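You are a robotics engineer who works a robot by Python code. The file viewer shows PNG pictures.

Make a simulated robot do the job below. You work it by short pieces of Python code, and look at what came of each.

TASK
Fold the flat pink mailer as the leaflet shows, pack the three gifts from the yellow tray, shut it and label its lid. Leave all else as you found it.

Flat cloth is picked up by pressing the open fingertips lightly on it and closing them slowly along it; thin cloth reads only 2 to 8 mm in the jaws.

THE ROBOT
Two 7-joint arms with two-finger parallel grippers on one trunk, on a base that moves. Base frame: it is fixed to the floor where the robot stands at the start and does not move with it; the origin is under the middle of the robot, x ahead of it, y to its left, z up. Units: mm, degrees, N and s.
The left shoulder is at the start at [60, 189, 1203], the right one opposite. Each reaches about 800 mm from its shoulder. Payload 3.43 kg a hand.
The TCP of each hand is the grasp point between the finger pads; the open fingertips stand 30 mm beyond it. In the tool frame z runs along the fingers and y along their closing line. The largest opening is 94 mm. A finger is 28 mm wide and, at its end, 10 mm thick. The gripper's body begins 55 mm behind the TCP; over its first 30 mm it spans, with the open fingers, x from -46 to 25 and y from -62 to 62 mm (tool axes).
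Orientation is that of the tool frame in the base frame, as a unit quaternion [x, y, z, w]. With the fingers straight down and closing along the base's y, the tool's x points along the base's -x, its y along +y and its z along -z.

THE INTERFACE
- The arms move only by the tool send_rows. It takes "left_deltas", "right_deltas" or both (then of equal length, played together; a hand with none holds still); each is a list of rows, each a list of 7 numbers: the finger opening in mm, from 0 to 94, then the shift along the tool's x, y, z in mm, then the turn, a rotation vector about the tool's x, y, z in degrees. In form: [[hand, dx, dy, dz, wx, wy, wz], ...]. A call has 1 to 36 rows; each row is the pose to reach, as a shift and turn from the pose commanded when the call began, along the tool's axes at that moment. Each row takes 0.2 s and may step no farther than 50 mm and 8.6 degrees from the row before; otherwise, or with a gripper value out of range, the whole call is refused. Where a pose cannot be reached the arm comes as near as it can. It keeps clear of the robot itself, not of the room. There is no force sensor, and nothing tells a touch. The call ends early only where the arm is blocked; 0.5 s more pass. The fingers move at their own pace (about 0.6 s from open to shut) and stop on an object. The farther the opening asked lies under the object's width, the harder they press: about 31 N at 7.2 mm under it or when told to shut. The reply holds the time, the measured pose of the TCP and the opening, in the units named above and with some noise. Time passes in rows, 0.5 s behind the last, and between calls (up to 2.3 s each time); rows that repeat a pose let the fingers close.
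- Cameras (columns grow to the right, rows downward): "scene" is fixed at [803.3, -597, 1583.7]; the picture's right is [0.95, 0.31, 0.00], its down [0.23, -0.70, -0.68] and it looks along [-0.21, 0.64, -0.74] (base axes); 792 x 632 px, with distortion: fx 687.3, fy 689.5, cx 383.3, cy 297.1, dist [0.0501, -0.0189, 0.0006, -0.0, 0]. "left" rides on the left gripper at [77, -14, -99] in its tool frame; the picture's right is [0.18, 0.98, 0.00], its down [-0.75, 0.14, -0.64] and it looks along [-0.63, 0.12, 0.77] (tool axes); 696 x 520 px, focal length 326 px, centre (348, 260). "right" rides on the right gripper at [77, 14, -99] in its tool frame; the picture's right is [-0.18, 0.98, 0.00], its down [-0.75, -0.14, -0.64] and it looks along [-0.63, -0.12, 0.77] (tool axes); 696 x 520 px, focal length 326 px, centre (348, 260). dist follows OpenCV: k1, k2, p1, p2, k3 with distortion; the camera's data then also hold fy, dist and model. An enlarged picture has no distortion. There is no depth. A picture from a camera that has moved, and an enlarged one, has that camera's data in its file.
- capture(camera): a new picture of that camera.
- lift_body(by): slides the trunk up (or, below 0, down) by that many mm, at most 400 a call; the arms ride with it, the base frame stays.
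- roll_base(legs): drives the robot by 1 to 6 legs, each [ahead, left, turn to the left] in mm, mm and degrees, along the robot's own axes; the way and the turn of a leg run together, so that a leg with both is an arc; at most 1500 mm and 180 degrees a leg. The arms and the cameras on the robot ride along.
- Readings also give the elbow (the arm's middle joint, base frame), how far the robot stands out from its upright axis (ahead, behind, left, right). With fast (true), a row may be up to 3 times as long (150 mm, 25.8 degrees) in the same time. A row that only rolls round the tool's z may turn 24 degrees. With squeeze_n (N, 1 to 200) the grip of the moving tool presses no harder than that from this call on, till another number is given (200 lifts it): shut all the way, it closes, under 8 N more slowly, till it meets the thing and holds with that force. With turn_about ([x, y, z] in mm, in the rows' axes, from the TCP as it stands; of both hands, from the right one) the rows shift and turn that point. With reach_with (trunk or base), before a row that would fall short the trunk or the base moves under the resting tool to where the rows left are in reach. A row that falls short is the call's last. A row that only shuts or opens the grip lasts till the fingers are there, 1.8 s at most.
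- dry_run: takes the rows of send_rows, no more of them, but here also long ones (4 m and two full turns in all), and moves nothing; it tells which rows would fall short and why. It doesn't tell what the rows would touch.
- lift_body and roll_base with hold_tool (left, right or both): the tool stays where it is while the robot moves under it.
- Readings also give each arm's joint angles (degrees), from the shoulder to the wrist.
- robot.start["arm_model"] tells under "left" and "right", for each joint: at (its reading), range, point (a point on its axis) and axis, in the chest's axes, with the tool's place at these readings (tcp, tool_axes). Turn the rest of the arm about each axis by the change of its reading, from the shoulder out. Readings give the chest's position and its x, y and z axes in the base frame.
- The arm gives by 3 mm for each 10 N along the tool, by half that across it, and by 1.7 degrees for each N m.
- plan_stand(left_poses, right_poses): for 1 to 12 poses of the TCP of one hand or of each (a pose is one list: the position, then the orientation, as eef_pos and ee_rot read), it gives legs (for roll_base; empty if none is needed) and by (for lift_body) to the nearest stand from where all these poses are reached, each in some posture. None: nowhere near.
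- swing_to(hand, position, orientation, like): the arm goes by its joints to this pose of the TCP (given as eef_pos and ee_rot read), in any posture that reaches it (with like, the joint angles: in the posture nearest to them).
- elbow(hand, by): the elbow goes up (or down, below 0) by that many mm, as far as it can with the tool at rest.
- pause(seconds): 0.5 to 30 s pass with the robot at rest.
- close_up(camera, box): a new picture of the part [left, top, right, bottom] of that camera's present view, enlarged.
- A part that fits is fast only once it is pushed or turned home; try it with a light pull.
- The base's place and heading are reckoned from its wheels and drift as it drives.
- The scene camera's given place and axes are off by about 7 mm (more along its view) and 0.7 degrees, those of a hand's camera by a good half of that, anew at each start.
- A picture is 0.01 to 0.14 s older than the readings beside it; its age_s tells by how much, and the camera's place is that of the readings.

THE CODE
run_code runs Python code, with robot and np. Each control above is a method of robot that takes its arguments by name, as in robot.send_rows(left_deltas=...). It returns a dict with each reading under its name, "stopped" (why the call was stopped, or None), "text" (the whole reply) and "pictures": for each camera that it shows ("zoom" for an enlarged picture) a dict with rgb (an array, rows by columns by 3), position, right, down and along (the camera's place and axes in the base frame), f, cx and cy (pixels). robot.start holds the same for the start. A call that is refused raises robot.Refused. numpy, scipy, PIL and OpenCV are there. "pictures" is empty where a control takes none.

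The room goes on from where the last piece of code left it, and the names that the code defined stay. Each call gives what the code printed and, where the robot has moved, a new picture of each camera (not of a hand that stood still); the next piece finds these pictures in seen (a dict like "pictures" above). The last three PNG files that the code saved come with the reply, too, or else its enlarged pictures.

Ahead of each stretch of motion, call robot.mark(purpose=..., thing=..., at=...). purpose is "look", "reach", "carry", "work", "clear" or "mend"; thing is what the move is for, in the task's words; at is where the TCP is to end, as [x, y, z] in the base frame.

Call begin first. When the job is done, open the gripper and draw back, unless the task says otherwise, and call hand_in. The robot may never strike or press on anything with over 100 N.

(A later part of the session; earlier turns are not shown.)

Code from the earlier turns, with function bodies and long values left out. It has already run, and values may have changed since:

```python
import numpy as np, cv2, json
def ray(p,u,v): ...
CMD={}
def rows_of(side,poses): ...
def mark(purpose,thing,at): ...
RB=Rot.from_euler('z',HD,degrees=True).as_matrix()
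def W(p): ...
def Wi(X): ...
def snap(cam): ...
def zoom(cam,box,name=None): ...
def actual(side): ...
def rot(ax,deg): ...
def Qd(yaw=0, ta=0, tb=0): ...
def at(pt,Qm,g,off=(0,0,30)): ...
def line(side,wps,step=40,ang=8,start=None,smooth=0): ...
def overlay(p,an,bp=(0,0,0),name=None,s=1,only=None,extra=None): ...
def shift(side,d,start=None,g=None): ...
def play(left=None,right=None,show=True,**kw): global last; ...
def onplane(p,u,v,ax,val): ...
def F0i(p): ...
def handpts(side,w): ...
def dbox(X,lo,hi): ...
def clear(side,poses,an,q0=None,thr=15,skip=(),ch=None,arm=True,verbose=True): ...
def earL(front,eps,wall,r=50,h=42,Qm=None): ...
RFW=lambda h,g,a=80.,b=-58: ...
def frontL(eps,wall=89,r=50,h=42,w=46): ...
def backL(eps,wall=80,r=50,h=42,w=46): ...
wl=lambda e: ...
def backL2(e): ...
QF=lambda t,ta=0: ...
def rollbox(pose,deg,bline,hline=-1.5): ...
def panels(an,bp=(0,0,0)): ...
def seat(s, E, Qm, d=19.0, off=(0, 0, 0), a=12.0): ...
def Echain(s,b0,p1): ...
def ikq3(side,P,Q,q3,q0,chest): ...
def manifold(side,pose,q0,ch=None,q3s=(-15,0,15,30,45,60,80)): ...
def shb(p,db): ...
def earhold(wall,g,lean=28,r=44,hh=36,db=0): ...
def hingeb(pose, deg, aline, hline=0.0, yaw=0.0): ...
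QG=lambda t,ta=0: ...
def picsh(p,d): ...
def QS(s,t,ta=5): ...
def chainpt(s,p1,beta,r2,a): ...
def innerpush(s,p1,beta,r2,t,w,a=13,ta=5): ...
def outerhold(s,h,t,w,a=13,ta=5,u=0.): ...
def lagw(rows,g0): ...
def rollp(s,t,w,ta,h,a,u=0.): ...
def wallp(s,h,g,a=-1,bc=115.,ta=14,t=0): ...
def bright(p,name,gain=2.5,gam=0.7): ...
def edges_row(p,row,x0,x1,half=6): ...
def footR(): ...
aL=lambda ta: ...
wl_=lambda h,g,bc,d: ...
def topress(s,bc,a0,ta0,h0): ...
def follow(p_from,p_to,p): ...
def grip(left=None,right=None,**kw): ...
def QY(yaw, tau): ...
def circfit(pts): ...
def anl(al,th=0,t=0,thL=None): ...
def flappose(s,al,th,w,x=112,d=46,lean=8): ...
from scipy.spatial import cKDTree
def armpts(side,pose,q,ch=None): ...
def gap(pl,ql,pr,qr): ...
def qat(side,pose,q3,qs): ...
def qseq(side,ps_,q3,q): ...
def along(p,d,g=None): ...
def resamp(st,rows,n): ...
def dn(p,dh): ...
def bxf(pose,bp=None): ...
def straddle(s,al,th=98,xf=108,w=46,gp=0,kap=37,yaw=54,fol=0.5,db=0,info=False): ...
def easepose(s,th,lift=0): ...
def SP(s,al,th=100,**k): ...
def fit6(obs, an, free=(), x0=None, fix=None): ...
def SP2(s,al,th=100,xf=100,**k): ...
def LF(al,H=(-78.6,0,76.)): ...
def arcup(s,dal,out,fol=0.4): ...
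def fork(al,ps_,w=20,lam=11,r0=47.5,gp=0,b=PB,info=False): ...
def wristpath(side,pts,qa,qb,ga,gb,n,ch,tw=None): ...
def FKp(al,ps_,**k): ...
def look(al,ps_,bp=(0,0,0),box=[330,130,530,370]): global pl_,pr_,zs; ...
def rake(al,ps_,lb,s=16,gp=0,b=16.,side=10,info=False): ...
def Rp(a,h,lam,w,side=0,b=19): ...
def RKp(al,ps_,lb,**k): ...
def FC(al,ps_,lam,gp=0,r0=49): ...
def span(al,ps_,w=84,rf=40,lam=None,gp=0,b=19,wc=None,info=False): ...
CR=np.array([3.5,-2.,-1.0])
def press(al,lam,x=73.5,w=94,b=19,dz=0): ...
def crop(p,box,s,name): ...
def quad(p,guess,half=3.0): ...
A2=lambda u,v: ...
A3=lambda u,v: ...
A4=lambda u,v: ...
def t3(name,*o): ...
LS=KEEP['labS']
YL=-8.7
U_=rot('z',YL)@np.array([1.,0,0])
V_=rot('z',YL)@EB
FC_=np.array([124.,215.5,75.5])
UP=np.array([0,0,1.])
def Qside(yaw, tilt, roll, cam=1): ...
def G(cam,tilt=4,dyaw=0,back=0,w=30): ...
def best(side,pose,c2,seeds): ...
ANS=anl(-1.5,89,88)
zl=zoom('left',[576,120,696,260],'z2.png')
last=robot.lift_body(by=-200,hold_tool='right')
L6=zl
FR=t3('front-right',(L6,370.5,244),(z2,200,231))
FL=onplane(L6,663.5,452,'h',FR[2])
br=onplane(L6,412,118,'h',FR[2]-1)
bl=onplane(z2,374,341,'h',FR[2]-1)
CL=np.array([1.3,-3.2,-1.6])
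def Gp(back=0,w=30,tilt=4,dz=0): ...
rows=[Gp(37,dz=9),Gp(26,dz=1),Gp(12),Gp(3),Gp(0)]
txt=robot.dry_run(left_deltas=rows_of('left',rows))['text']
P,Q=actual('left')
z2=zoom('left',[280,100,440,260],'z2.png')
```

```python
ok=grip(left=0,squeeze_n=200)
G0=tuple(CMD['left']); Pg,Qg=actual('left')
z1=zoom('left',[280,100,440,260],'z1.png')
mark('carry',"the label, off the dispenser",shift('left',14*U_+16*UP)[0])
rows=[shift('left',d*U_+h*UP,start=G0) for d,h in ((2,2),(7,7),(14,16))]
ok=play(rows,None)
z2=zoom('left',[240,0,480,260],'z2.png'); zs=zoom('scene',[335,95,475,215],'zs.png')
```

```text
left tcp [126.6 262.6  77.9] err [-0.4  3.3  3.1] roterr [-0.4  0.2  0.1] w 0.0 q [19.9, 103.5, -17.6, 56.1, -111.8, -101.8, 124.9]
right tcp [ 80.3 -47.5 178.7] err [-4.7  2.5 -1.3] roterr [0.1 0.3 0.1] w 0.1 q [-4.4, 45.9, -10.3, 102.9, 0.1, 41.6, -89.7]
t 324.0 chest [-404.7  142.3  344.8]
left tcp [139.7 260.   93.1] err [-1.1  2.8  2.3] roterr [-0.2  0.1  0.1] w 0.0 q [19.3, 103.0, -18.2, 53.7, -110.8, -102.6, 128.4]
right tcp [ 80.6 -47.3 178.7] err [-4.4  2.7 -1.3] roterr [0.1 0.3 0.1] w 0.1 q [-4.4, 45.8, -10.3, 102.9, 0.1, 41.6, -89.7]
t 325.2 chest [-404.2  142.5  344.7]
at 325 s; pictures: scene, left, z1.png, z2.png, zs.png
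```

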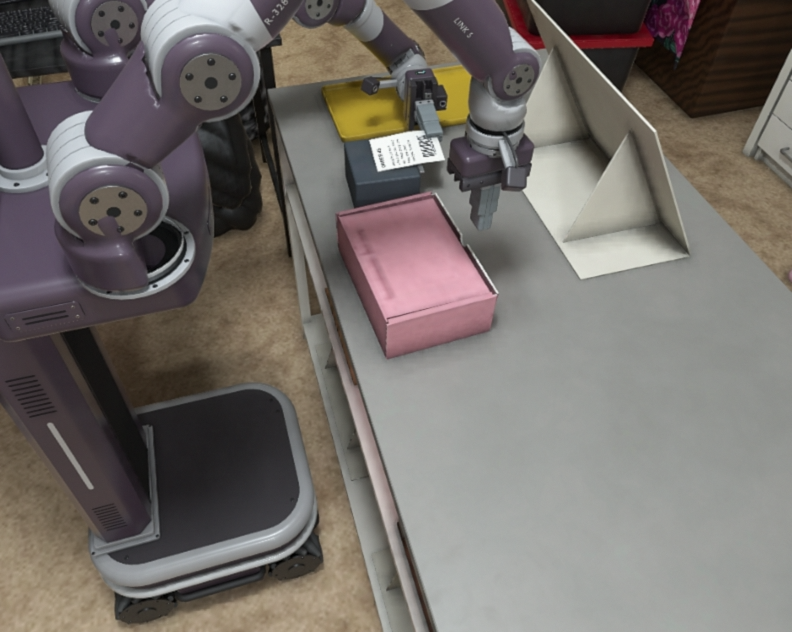

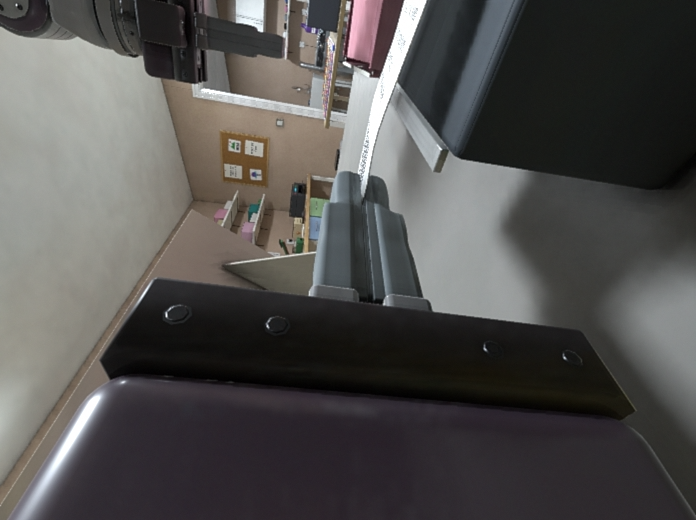

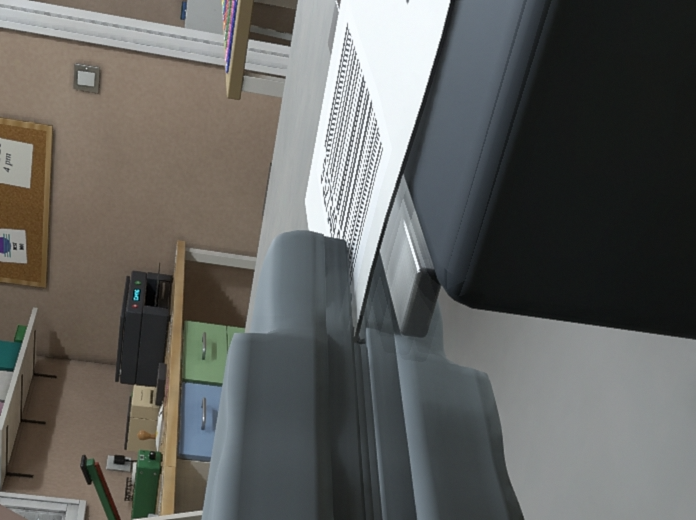

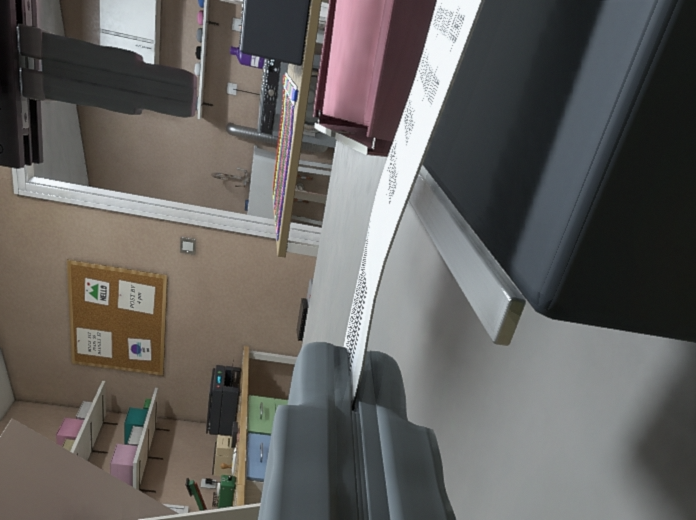

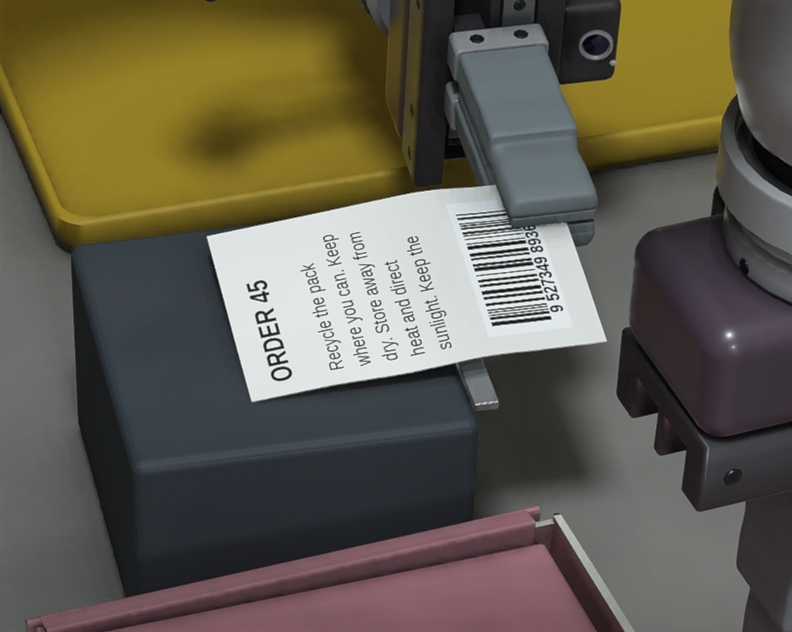

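```python
def intool(p,u,v,side,ax,val):
    P,Q=actual(side); o,d=ray(p,u,v); o=Q.T@(o-P); d=Q.T@d; return o+d*(val-o[ax])/d[ax]
for n,u,v,z in (('FR',606,342,86.6),('K1R',480,357,86.6),('K2R',365,377,86.6),('RR',252,401,86.6),('K1L',437,191,10.6),('K2L',322,211,10.6),('RL',207,236,10.6)):
    X=intool(zs,u,v,'left',2,z); P,Q=actual('left'); print(n,X.round(1),Wi(P+Q@X).round(1))
print('disp now',onplane(zs,137,465,'h',75),onplane(zs,476,422,'h',75),'before',onplane(LS,157,383,'h',75),onplane(LS,541,335,'h',75))
print('left edge from hand cam',[intool(z2,u,v,'left',2,10.6).round(1) for u,v in ((357,395),(385,262),(420,165),(481,0))])
```

```text
FR [-5.2  2.7 86.6] [132.  174.   84.6]
K1R [35.4  2.5 86.6] [ 91.9 180.   84.9]
K2R [71.9  4.8 86.6] [ 55.8 185.6  82.6]
RR [107.6   8.8  86.6] [ 20.6 191.2  78.6]
K1L [31.4 -2.  10.6] [107.1 254.1  94.4]
K2L [69.3  0.6 10.6] [ 69.7 259.9  91.8]
RL [106.9   5.2  10.6] [ 32.5 265.9  87.2]
disp now [-21.6 178.   75. ] [ 83.6 162.1  75. ] before [-22.2 177.   75. ] [ 83.2 160.8  75. ]
left edge from hand cam [array([13.3,  0.5, 10.6]), array([38.4, -0.2, 10.6]), array([53.4,  1.5, 10.6]), array([73.8,  4.1, 10.6])]
at 325 s; pictures: none, as the robot has not moved
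```

```python
pr_=snap('right'); zb=zoom('scene',[325,180,510,365],'z1.png'); 
overlay(zb,ANS,(1.5,1.5,-0.5),name='o1.png',only=['lid','b','f','sR','sL']); overlay(pr_,ANS,(1.5,1.5,-0.5),name='o2.png',s=1.5,only=['lid','b','f','sR','sL'])
Hm=cv2.getPerspectiveTransform(np.float32([(773,830),(959,877),(924,954),(759,913)]),np.float32([(-80.5,-119.5),(-80.5,119.5),(80.5,119.5),(80.5,-119.5)]))
lab=cv2.perspectiveTransform(np.float32([[(848,863),(906,878),(887,934),(833,920)]]),Hm)[0]; print(lab,lab.mean(0))
print('scene cam',Wi(zb['position']))
```

```text
[[-56.8 -18.9]
 [-56.2  57.3]
 [ 58.   60.1]
 [ 56.9 -17.2]] [ 0.5 20.3]
scene cam [-292.1 -664.1  778.9]
at 325 s; pictures: z1.png, o1.png, o2.png
```

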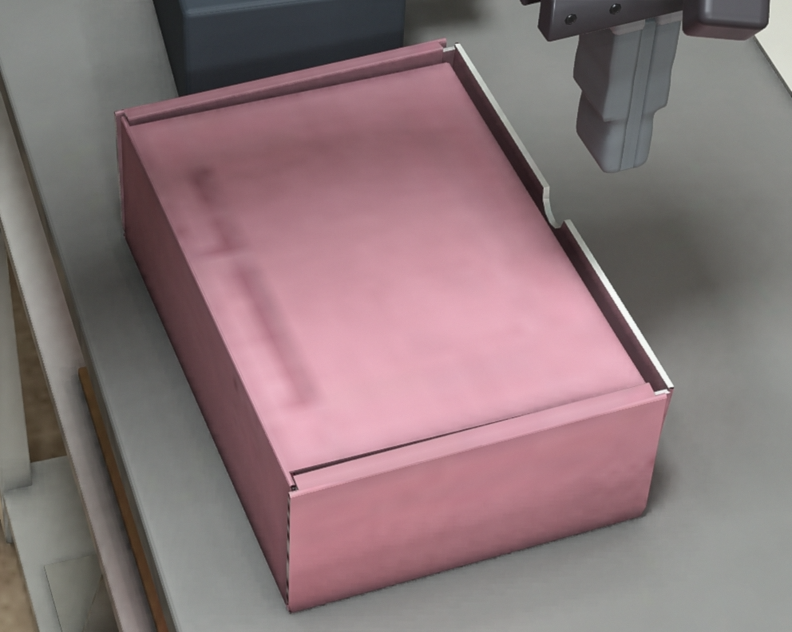

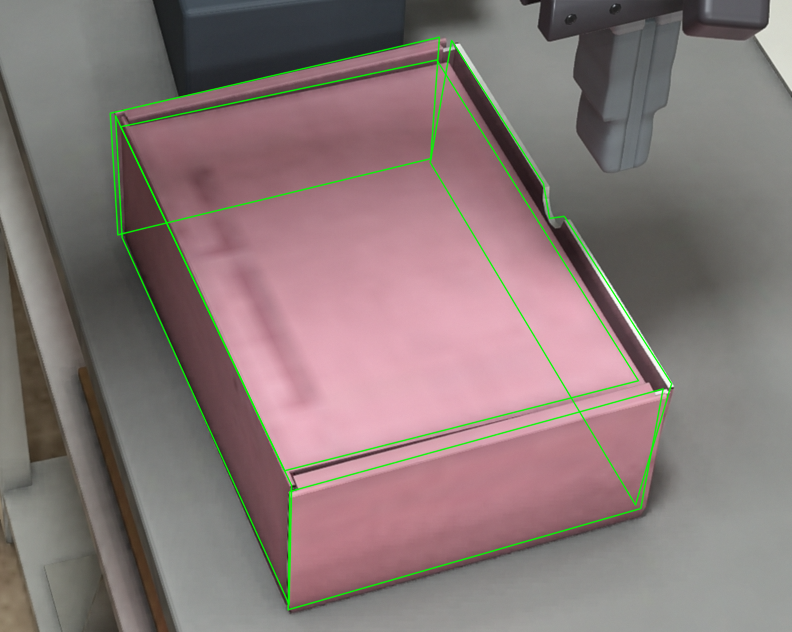

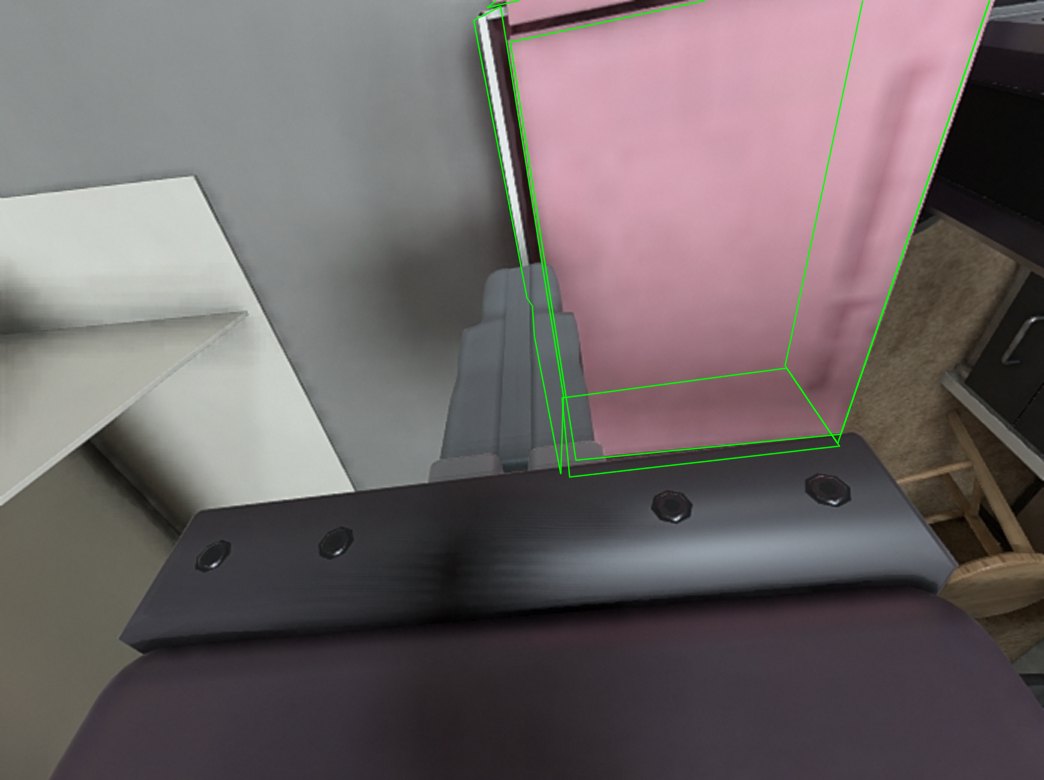

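```python
BXP=np.array([2.5,1.5,-1.1]); Zb_=rot('z',BXP[2])
def onlid(a,b,dh=0): return Zb_@np.array([a,b,77.5-(a+78.6)*np.tan(np.radians(1.9))+dh])+[BXP[0],BXP[1],0]
LT=(-1.0,20.3)
def lay(tau,rho,dh=0,yd=7,w=0):
    Qm=Qside(BXP[2],tau,rho,-1); rr=np.array([107.3,yd,86.6]); rc=np.array([107.3,yd,48.6])
    P=onlid(LT[0]-56.2,LT[1])-Qm@rc; P[2]=onlid(LT[0]-56.2,0,dh)[2]-(Qm@rr)[2]
    return (W(P),RB@Qm,float(w))
def ddisp(X):
    Y=np.c_[(X-FC_)@U_,(X-FC_)@V_,X[:,2]]; return dbox(Y,[-142,-60,0],[-32,57,75])
def hclear(side,pose,q=None):
    P,Q,g=pose; d={k:Wi(v@Q.T+P) for k,v in handpts(side,g).items()}
    return {k:(round(float(ddisp(X).min()),1),round(float(dbox(X-[2.5,1.5,0],[-81,-121,0],[87,121,77.5]).min()),1)) for k,X in d.items()}
for tau in (4,8,12,16):
    for rho in (14,18,22,26,30):
        p=lay(tau,rho); print(tau,rho,Wi(p[0]).round(),hclear('left',p))
```

```text
4 14 [ 49.  67. 116.] {'fing': (50.5, 18.2), 'body': (-7.9, 1.9), 'cam': (23.9, 41.8)}
4 18 [ 46.  67. 123.] {'fing': (54.4, 24.5), 'body': (-5.8, 2.0), 'cam': (26.4, 42.0)}
4 22 [ 43.  66. 129.] {'fing': (58.8, 30.8), 'body': (-3.8, 2.2), 'cam': (28.1, 42.1)}
4 26 [ 40.  66. 136.] {'fing': (63.4, 36.9), 'body': (1.5, 2.4), 'cam': (29.2, 42.3)}
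4 30 [ 36.  65. 142.] {'fing': (68.2, 42.9), 'body': (8.3, 3.5), 'cam': (30.2, 42.4)}
8 14 [ 49.  64. 121.] {'fing': (57.3, 23.4), 'body': (-5.4, 3.2), 'cam': (37.8, 47.1)}
8 18 [ 46.  64. 128.] {'fing': (62.1, 29.7), 'body': (1.1, 3.3), 'cam': (39.4, 47.3)}
8 22 [ 43.  63. 135.] {'fing': (67.2, 35.9), 'body': (7.8, 3.9), 'cam': (40.4, 47.5)}
8 26 [ 40.  62. 142.] {'fing': (72.3, 42.0), 'body': (14.4, 6.5), 'cam': (41.3, 47.7)}
8 30 [ 36.  61. 148.] {'fing': (77.6, 47.9), 'body': (21.1, 12.7), 'cam': (41.9, 47.9)}
12 14 [ 49.  62. 127.] {'fing': (65.2, 28.5), 'body': (6.6, 5.5), 'cam': (50.9, 54.1)}
12 18 [ 46.  60. 134.] {'fing': (70.6, 34.7), 'body': (13.0, 6.0), 'cam': (51.9, 54.3)}
12 22 [ 43.  59. 140.] {'fing': (76.1, 40.9), 'body': (19.6, 9.9), 'cam': (52.5, 54.6)}
12 26 [ 40.  58. 147.] {'fing': (81.7, 46.9), 'body': (26.4, 15.9), 'cam': (53.0, 54.8)}
12 30 [ 36.  56. 153.] {'fing': (87.2, 52.7), 'body': (33.3, 22.4), 'cam': (53.5, 55.0)}
16 14 [ 49.  59. 132.] {'fing': (73.7, 33.5), 'body': (18.8, 9.6), 'cam': (63.3, 62.2)}
16 18 [ 46.  57. 139.] {'fing': (79.5, 39.6), 'body': (25.3, 13.7), 'cam': (63.9, 62.5)}
16 22 [ 43.  55. 146.] {'fing': (85.3, 45.6), 'body': (31.9, 19.3), 'cam': (64.4, 62.8)}
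16 26 [ 40.  53. 152.] {'fing': (91.2, 51.5), 'body': (38.7, 25.5), 'cam': (64.9, 63.0)}
16 30 [ 36.  51. 158.] {'fing': (96.9, 57.2), 'body': (45.5, 32.1), 'cam': (65.4, 63.2)}
at 325 s; pictures: none, as the robot has not moved
```

```python
TAU,RHO=7,28
CL=np.array([0.5,-2.5,-1.5])
pre=shift('left',CL,start=lay(TAU,RHO,dh=24))
w1=(W((138,250,140)),RB@Qside(-8,6,3,-1),0.); w2=(W((95,165,180)),RB@Qside(-4,8,12,-1),0.)
PL=line('left',[w1,w2,pre],step=26,ang=6,smooth=30)
labpts=np.array([[x,7*(x/107.)**2,z] for x in (-5,33,70,107.3) for z in (10.6,48,86.6)])
for p in PL:
    X=Wi(labpts@p[1].T+p[0]); print(Wi(p[0]).round(),hclear('left',p),'label',round(ddisp(X).min()),round(X[:,2].min()))
ql=clear('left',PL,ANS,thr=15,skip=('disp','label')); print(gap(PL,ql,[CMD['right']],[np.array(last['right_joint angles'])]))
txt=robot.dry_run(left_deltas=rows_of('left',PL))['text']; print(txt)
if 'every row' in txt:
    mark('carry',"the label, to the lid",lay(TAU,RHO)[0])
    ok=play(PL,None)
    pl_=snap('left'); pr_=snap('right'); zs=zoom('scene',[335,150,495,280],'zs.png'); zr=zoom('right',[380,100,696,320],'zr.png')
```

```text
[139. 254. 115.] {'fing': (35.2, 112.0), 'body': (45.1, 194.9), 'cam': (84.0, 232.9)} label 23 98
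[135. 244. 136.] {'fing': (49.8, 108.5), 'body': (37.5, 186.9), 'cam': (87.6, 227.7)} label 39 114
[126. 227. 151.] {'fing': (60.6, 99.4), 'body': (27.0, 170.8), 'cam': (85.0, 214.9)} label 51 124
[116. 207. 160.] {'fing': (67.7, 89.3), 'body': (28.5, 151.4), 'cam': (82.8, 199.0)} label 58 129
[106. 187. 170.] {'fing': (75.5, 84.8), 'body': (37.1, 133.3), 'cam': (86.8, 184.2)} label 67 133
[ 95. 166. 176.] {'fing': (80.8, 83.2), 'body': (43.2, 115.3), 'cam': (90.0, 167.4)} label 71 135
[ 84. 145. 177.] {'fing': (84.1, 80.5), 'body': (43.8, 95.6), 'cam': (85.7, 146.8)} label 73 131
[ 73. 124. 174.] {'fing': (84.1, 75.9), 'body': (40.7, 75.1), 'cam': (77.5, 124.5)} label 79 123
[ 61. 102. 172.] {'fing': (83.6, 72.6), 'body': (37.5, 55.5), 'cam': (69.4, 102.4)} label 91 115
[ 50.  81. 169.] {'fing': (84.9, 69.4), 'body': (37.0, 38.6), 'cam': (62.0, 81.0)} label 108 107
[ 38.  60. 166.] {'fing': (92.0, 66.2), 'body': (37.0, 29.2), 'cam': (58.8, 60.9)} label 127 99
left 11 rows; near: {} ('q end', array([ -5.2,  69.3,  -9.7, 111.4, -82.8, -81.8,  71.1]), 'max dq', array([3.4, 6.4, 1. , 8.9, 4.3, 3.2, 6.1]))
[255. 237. 215. 192. 170. 148. 128. 110.  93.  79.  67.]
every row is in reach
left tcp [ 37.3  66.2 168.4] err [-1.1  6.3  2.4] roterr [-0.1  0.4  0.2] w 0.0 q [-4.3, 66.8, -6.4, 110.8, -83.7, -82.1, 71.1]
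right tcp [ 79.5 -47.8 179.4] err [-5.5  2.2 -0.6] roterr [0.1 0.2 0.1] w 0.1 q [-4.4, 45.9, -10.3, 102.9, 0.1, 41.6, -89.7]
t 328.3 chest [-405.   141.8  343.3]
at 328 s; pictures: scene, left, zs.png, zr.png
```

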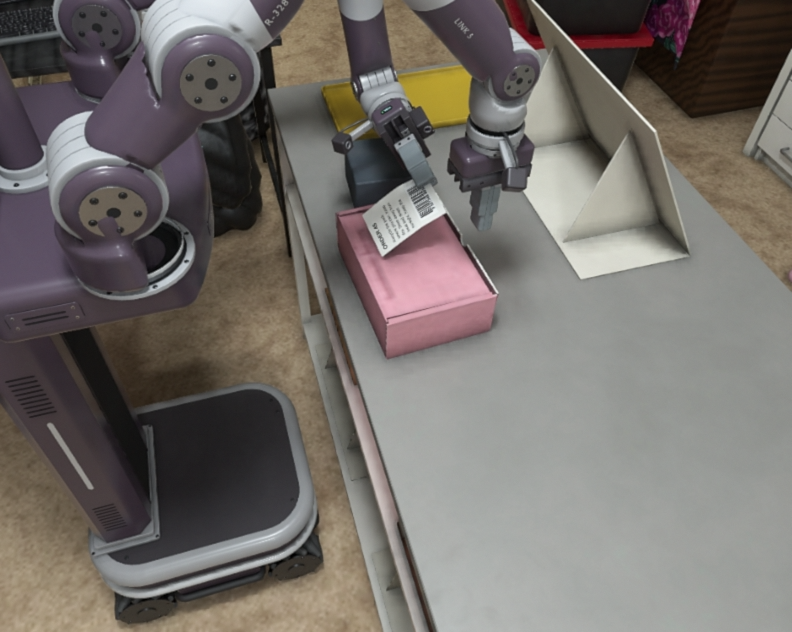

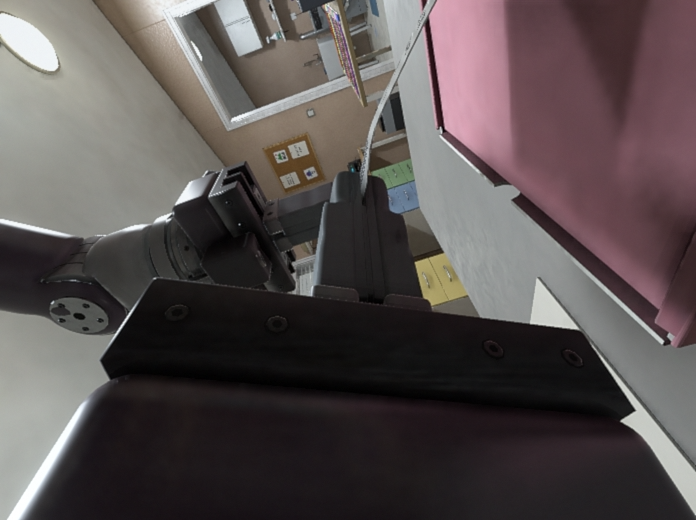

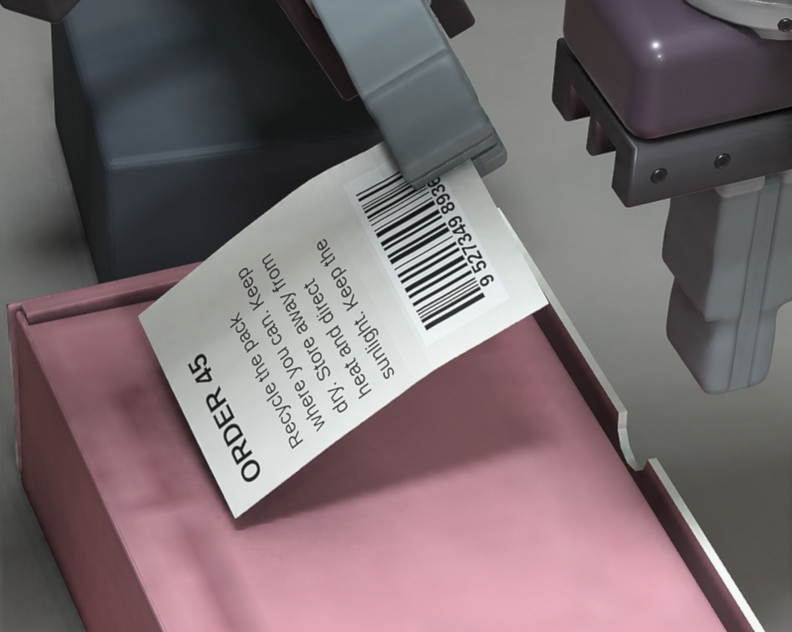

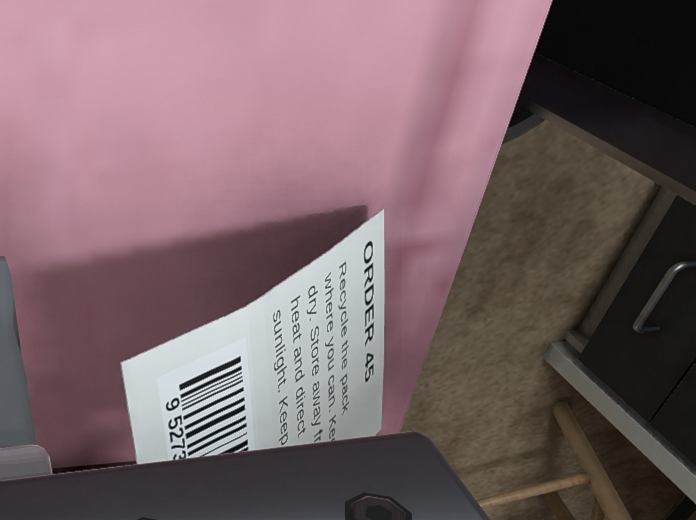

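```python
P,Q=actual('left')
pts={}
for n,a,b in (('RR',(236,519),(384,209)),('FR',(549,305),(121,362)),('K1R',(430,373),(252,303)),('RL',(138,315),(381,434))):
    X=t3(n,(zs,*a),(zr,*b)); pts[n]=X; print('   in tool',(Q.T@(W(X)-P)).round(1))
print('RL by plane',Wi(P+Q@intool(zs,138,315,'left',2,10.6)),intool(zs,138,315,'left',2,10.6),'RR by plane',intool(zs,236,519,'left',2,86.6))
print('lid at target rear',onlid(LT[0]-56.2,LT[1]-38),onlid(LT[0]-56.2,LT[1]+38))
```

```text
RR [-44.5  -2.4  85.6] [1.6 1.6]
   in tool [105.7  28.1  79.4]
FR [ 44.3 -16.9 153.5] [1.4 1.4]
   in tool [-5.2  8.1 84.2]
K1R [ 10.1 -13.8 135.6] [1.3 1.3]
   in tool [33.5  8.3 83.9]
RL [-48.9  70.1 107.1] [1.8 1.8]
   in tool [104.8  14.3   5. ]
RL by plane [-50.6  64.1 110.1] [104.5  10.3  10.6] RR by plane [104.2  20.9  86.6]
lid at target rear [-55.  -15.1  76.8] [-53.6  60.9  76.8]
at 328 s; pictures: none, as the robot has not moved
```

```python
RRt=np.array([105,24.5,84.]); RLt=np.array([104.6,13,9.])
Qm=Qside(-2.5,3,26,-1); T=onlid(LT[0]-56.2,LT[1]); Pm=T-Qm@(RRt+RLt)/2; Pm[2]=147.5; Pm[0]+=2
TD=(W(Pm),RB@Qm,0.); print(Pm,'RR',Pm+Qm@RRt,'RL',Pm+Qm@RLt,hclear('left',TD),hclear('left',(TD[0],TD[1],90.)))
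def Rt(a,b,dh,lean=-12): return shift('right',CR,start=at(onlid(a,b,dh),Qd(90+BXP[2],lean,0),0))
CR=np.array([4.5,-2.3,1.0])
PRr=line('right',[at((0,-58,150),Qd(90,-7,0),0),at((-45,-42,135),Qd(89,-12,0),0),Rt(-42,14,42)],step=30,ang=6,smooth=30)
lp=np.array([[x,y+ (z-10)*0.14,z] for x,y in ((-5,0),(14,0),(33,0),(51,3),(69,6),(87,9.5),(104.6,13)) for z in np.linspace(10,85,8)])
for pose in (CMD['left'],TD):
    LX=Wi(lp@pose[1].T+pose[0]); print([round(cKDTree(LX).query(Wi(np.concatenate(list(handpts('right',0).values()))@p[1].T+p[0])-CR)[0].min()) for p in PRr])
qr=clear('right',PRr,ANS,thr=15); ql=clear('left',[TD],ANS,thr=5,skip=('disp','label'))
print(gap([TD],ql,PRr,qr),gap([(TD[0],TD[1],90.)],ql,[PRr[-1],Rt(-42,14,0)],[qr[-1]]*2))
print(robot.dry_run(right_deltas=rows_of('right',PRr+[Rt(-42,14,0)]))['text'])
```

```text
[ 35.5  62.3 147.5] RR [-51.6 -14.3  75.1] RL [-53.   60.1  89.6] {'fing': (73.8, 48.5), 'body': (11.3, 6.3), 'cam': (38.5, 45.6)} {'fing': (47.8, 8.2), 'body': (11.3, 6.3), 'cam': (38.5, 45.6)}
[13, 17, 25, 31, 31, 21, 11]
[19, 21, 30, 35, 36, 28, 15]
right 7 rows; near: {} ('q end', array([-17.5,  16.4,  23. , 123.3, -25.6,   6.3, -50.6]), 'max dq', array([ 5.2,  6.7, 14.7,  8.1, 12.8,  8.9, 17.9]))
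left 1 rows; near: {} 
[69. 72. 74. 75. 70. 54. 41.] [17.  1.]
every row is in reach
at 328 s; pictures: scene
```

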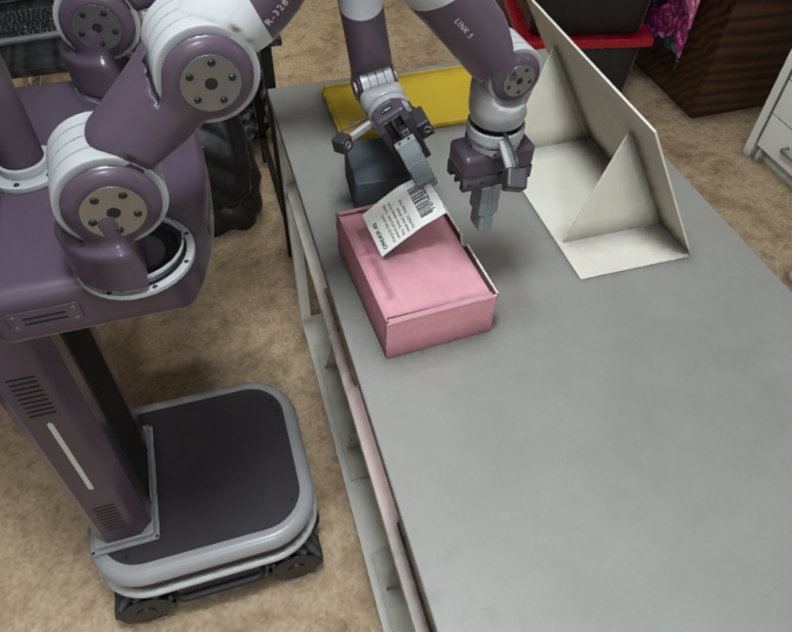

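```python
def Rt(a,b,dh,lean=-18,side=0): return shift('right',CR,start=at(onlid(a,b,dh),rot('z',BXP[2])@rot('b',lean)@rot('a',side)@Qd(90),0))
for lean,side,b in ((-18,0,10),(-20,-4,8),(-22,0,8),(-18,6,10)):
    p=Rt(-41,b,0,lean,side); q=qat('right',p,10,[-17,30,10,123,-25,6,-50])
    print(lean,side,b,np.round(q),[gap([(TD[0],TD[1],w)],ql,[shift('right',-CR,start=p)],[q]) for w in (50.,70.,90.)])
```

```text
-18 0 10 [-18.  33.  10. 135.  16. -17. -91.] [array([13.]), array([9.]), array([7.])]
-20 -4 8 [ -22.   34.   10.  136.   30.  -20. -101.] [array([15.]), array([11.]), array([10.])]
-22 0 8 [-19.  34.  10. 139.  14. -24. -88.] [array([20.]), array([14.]), array([14.])]
-18 6 10 [-13.  33.  10. 136.  -9. -19. -72.] [array([15.]), array([9.]), array([8.])]
at 328 s; pictures: none, as the robot has not moved
```

```python
CL=np.array([1.1,-6.0,-2.2]); TDc=shift('left',CL,start=TD)
PRr=line('right',[at((5,-60,150),Qd(90,-10,0),0),at((-45,-45,135),Qd(89,-19,0),0),Rt(-44,8,38,-22)],step=28,ang=6,smooth=30)
PLl=line('left',[dn(TDc,14),TDc],step=5,ang=3)
print(len(PRr),len(PLl))
txt=robot.dry_run(left_deltas=rows_of('left',[TDc]*(len(PRr)+1)),right_deltas=rows_of('right',PRr+[Rt(-39,8,0,-22)]))['text']; print(txt)
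if 'every row' in txt:
    mark('carry',"the label, onto the lid",TD[0])
    ok=play(PLl,PRr)
    pl_=snap('left'); pr_=snap('right'); zs=zoom('scene',[335,170,495,300],'zs.png')
    tg={'tg':np.array([onlid(LT[0]+sa*56.2,LT[1]+sb*38) for sa,sb in ((-1,-1),(-1,1),(1,1),(1,-1))])}
    overlay(pr_,ANS,BXP,name='o1.png',s=1.5,only=['lid','tg'],extra=tg); overlay(zs,ANS,BXP,name='o2.png',only=['lid','tg'],extra=tg)
```

```text
7 5
every row is in reach
left tcp [ 36.1  59.6 148.5] err [-0.5  3.3  3.2] roterr [-0.4 -0.2  0. ] w 0.0 q [-5.1, 75.2, -11.4, 108.4, -83.7, -86.4, 71.5]
right tcp [-51.6  10.7 142.4] err [-3.5  2.4 -0.8] roterr [-0.1  0.2  0. ] w 0.1 q [-19.5, 21.2, 15.3, 138.0, 22.4, -16.8, -96.2]
t 330.8 chest [-404.9  140.9  343.3]
at 331 s; pictures: scene, right, left, zs.png, o1.png, o2.png
```

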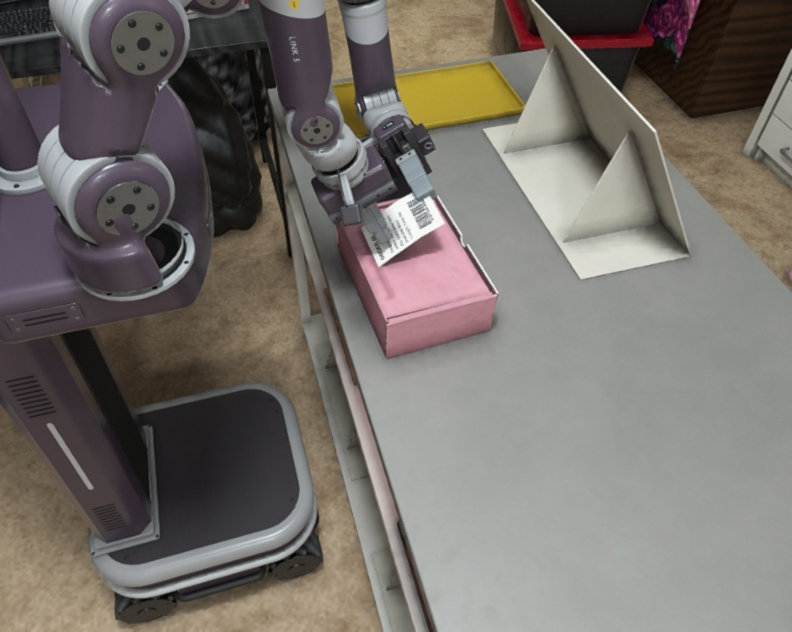

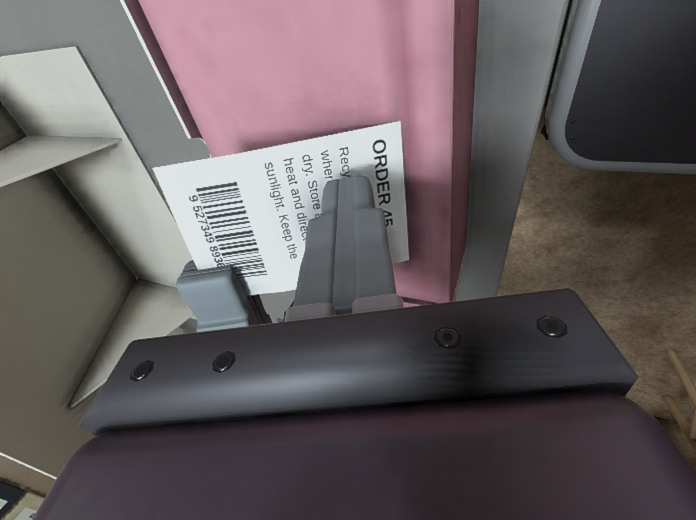

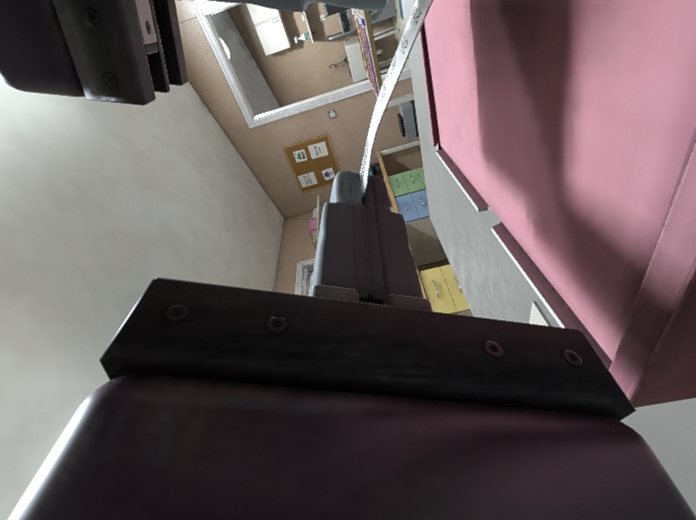

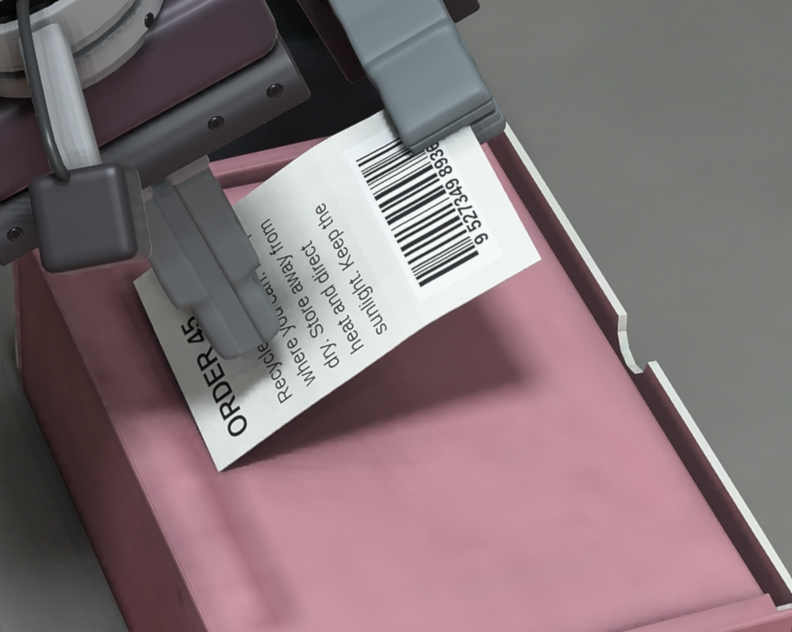

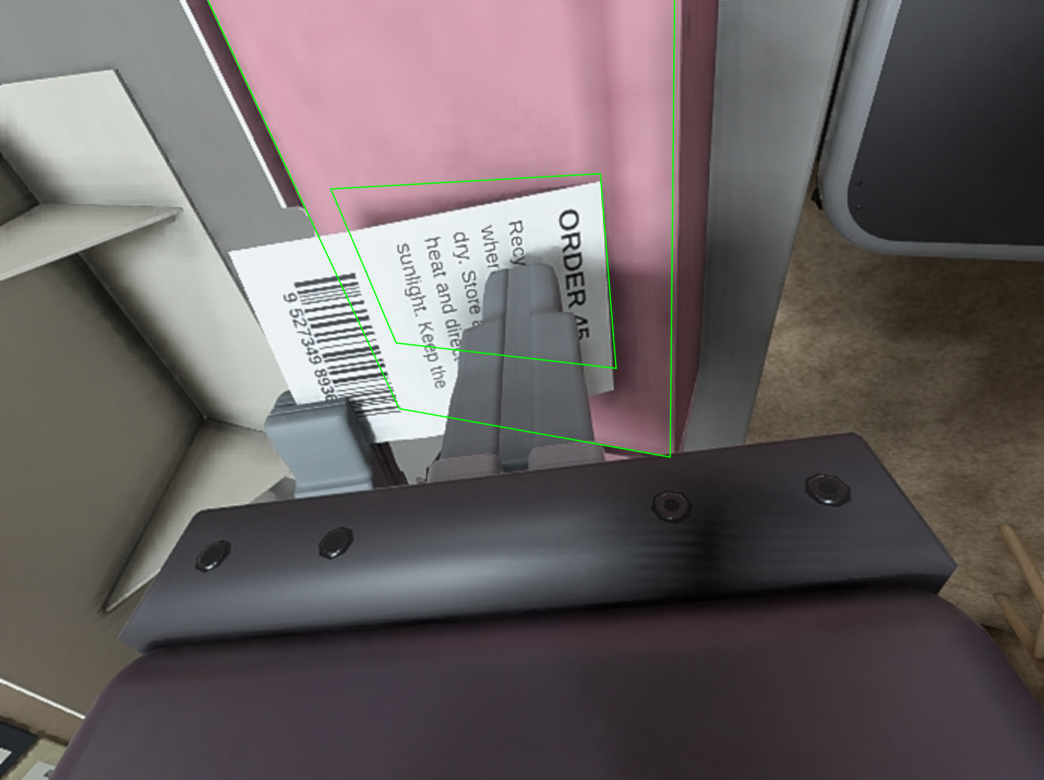

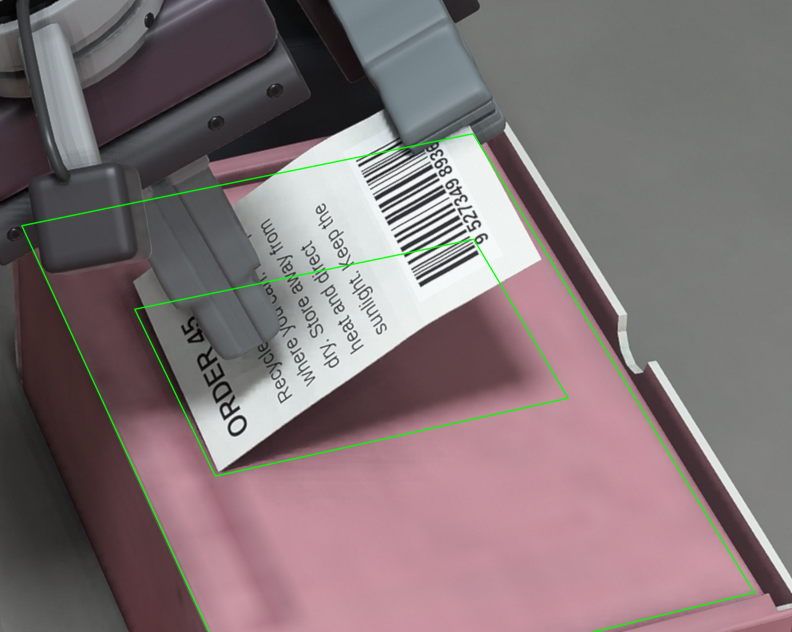

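```python
c=tuple(CMD['left'])
rows=[shift('left',(da,db,0),start=c,g=w) for da,db,w in ((0,2,6),(0.5,3.5,16),(1.5,4,30),(2.5,4,44),(3.5,4,58),(4,4,70))]
mark('carry',"the label, down onto the lid",rows[-1][0])
ok=play(rows,None)
def looklab():
    global pl_,pr_,zs
    pl_=snap('left'); pr_=snap('right'); zs=zoom('scene',[335,170,495,300])
    overlay(pr_,ANS,BXP,name='o1.png',s=1.5,only=['lid','tg'],extra=tg); overlay(zs,ANS,BXP,name='o2.png',only=['lid','tg'],extra=tg)
looklab()
```

```text
left tcp [ 40.3  63.7 148.6] err [-0.3  3.5  3.3] roterr [-0.3  0.1  0.1] w 69.9 q [-4.4, 75.5, -11.5, 107.6, -84.5, -86.4, 72.4]
right tcp [-51.7  10.7 142.4] err [-3.6  2.4 -0.8] roterr [-0.1  0.2  0. ] w 0.1 q [-19.5, 21.1, 15.3, 138.0, 22.4, -16.8, -96.2]
t 332.4 chest [-404.9  140.9  343.3]
at 332 s; pictures: scene, left, o1.png, o2.png
```

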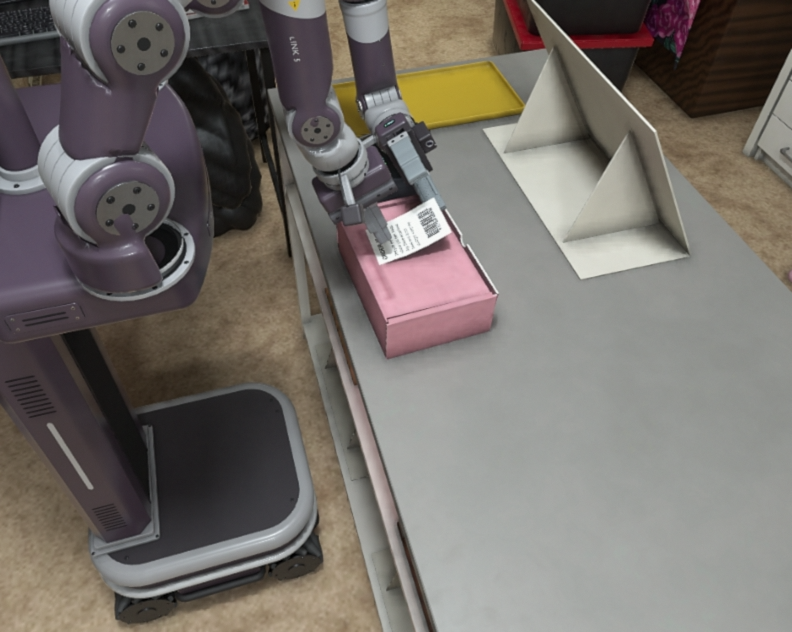

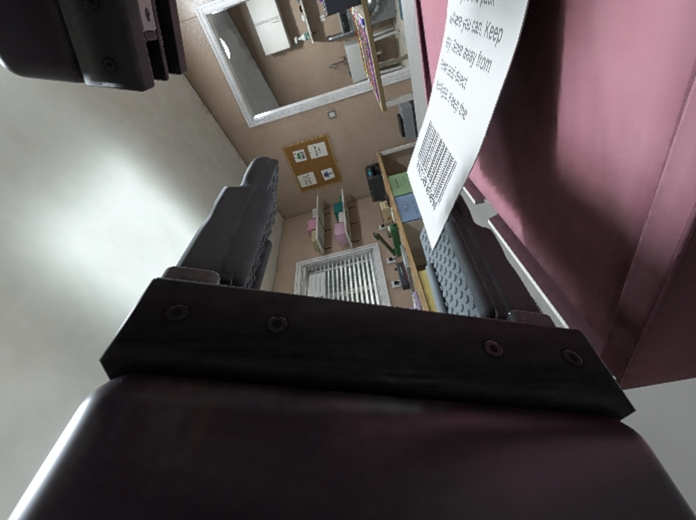

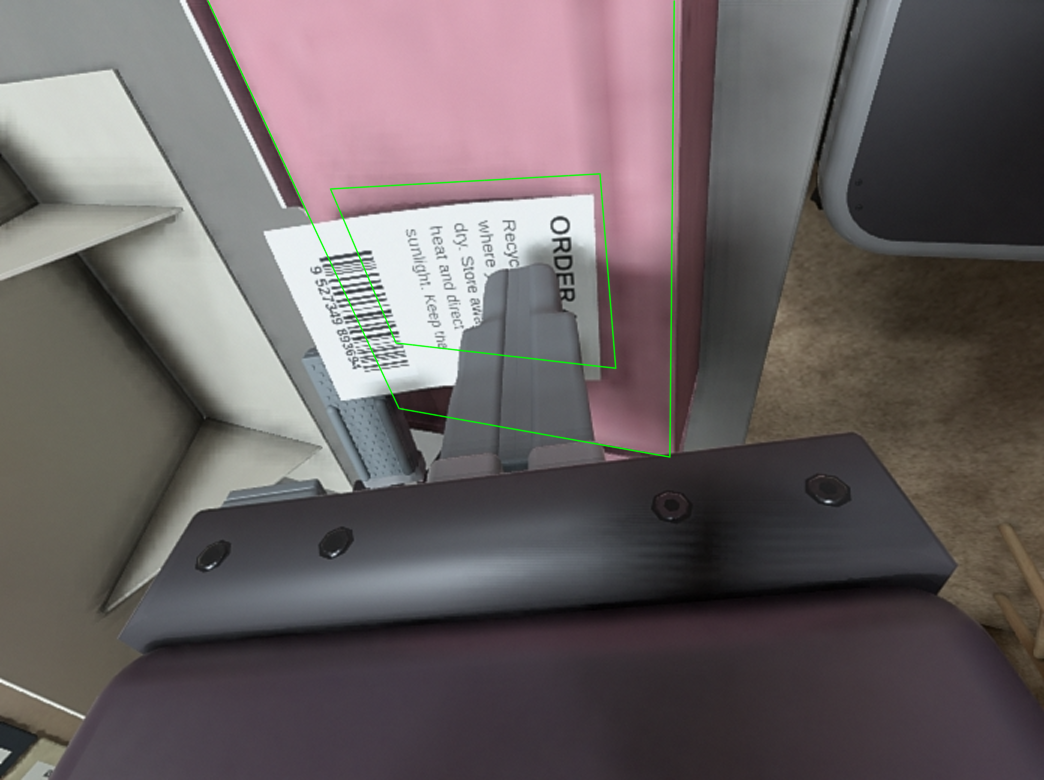

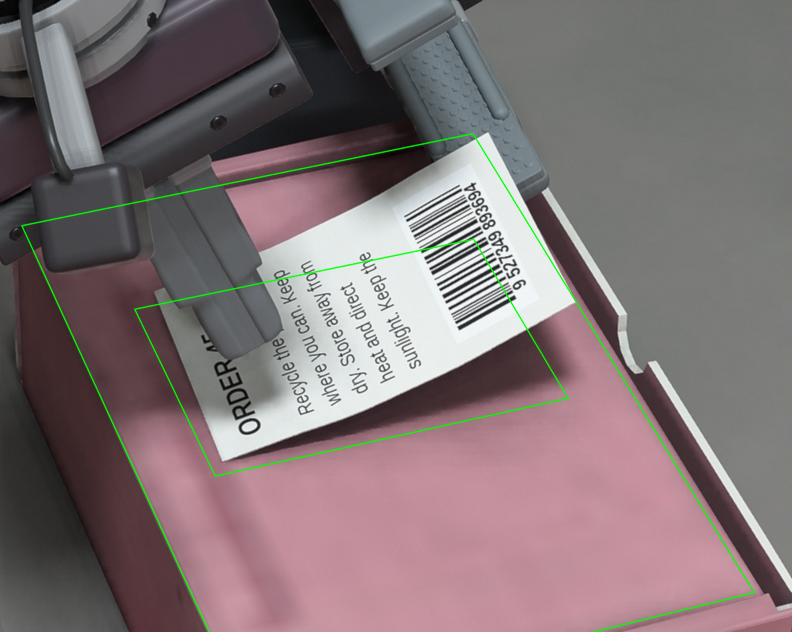

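```python
def rel(X): return Zb_.T@(X-[BXP[0],BXP[1],0])
RRr=rel(onplane(pr_,593/1.5,195/1.5,'h',76.8)); RLr=rel(onplane(pr_,600/1.5,380/1.5,'h',76.8)); RRs=rel(onplane(zs,221,461,'h',76.8)); RLs=rel(onplane(zs,156,291,'h',76.8))
print(RRr,RLr,RRs,RLs)
print(rel(t3('FR',(pr_,263/1.5,231/1.5),(zs,576,302),(pl_,408,171))),rel(t3('FL',(pr_,343/1.5,400/1.5),(zs,488,134),(pl_,433,249))))
print('target',LT[0]-56.2,LT[1]-38,LT[1]+38)
```

```text
[-54.6 -11.2  76.8] [-50.3  65.8  76.8] [-53.5 -12.6  76.8] [-48.4  63.8  76.8]
FR [ 54.7 -18.3 114.5] [1.6 1.3 1.2]
FL [ 58.1  56.5 118.4] [2.1 1.8 1.2]
[ 52.6 -18.8 114.5] [ 54.6  56.  118.4]
target -57.2 -17.7 58.3
at 332 s; pictures: none, as the robot has not moved
```

```python
c=tuple(CMD['left']); CR=np.array([3.6,-2.3,0.8])
mark('carry',"the label, squared up on the lid",shift('left',(-6.5,0,-1.5),start=c)[0])
ok=play([shift('left',(-6.5*f,0,-1.5*f),start=c) for f in (0.33,0.66,1)],[Rt(-42,9,30,-22),Rt(-40,10,23,-22),Rt(-38,10,17,-22)])
looklab()
```

```text
left tcp [ 32.4  64.9 147.4] err [-1.7  4.6  3.6] roterr [-0.3  0.2  0.1] w 69.9 q [-4.6, 75.2, -11.4, 109.2, -84.2, -86.5, 71.0]
right tcp [-47.3  12.4 122.1] err [-4.4  2.3  0.3] roterr [-0.1  0.1  0. ] w 0.1 q [-19.6, 22.0, 22.2, 132.6, 19.9, -19.0, -93.4]
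t 333.5 chest [-404.8  140.9  343.3]
at 333 s; pictures: scene, right, left, o1.png, o2.png
```

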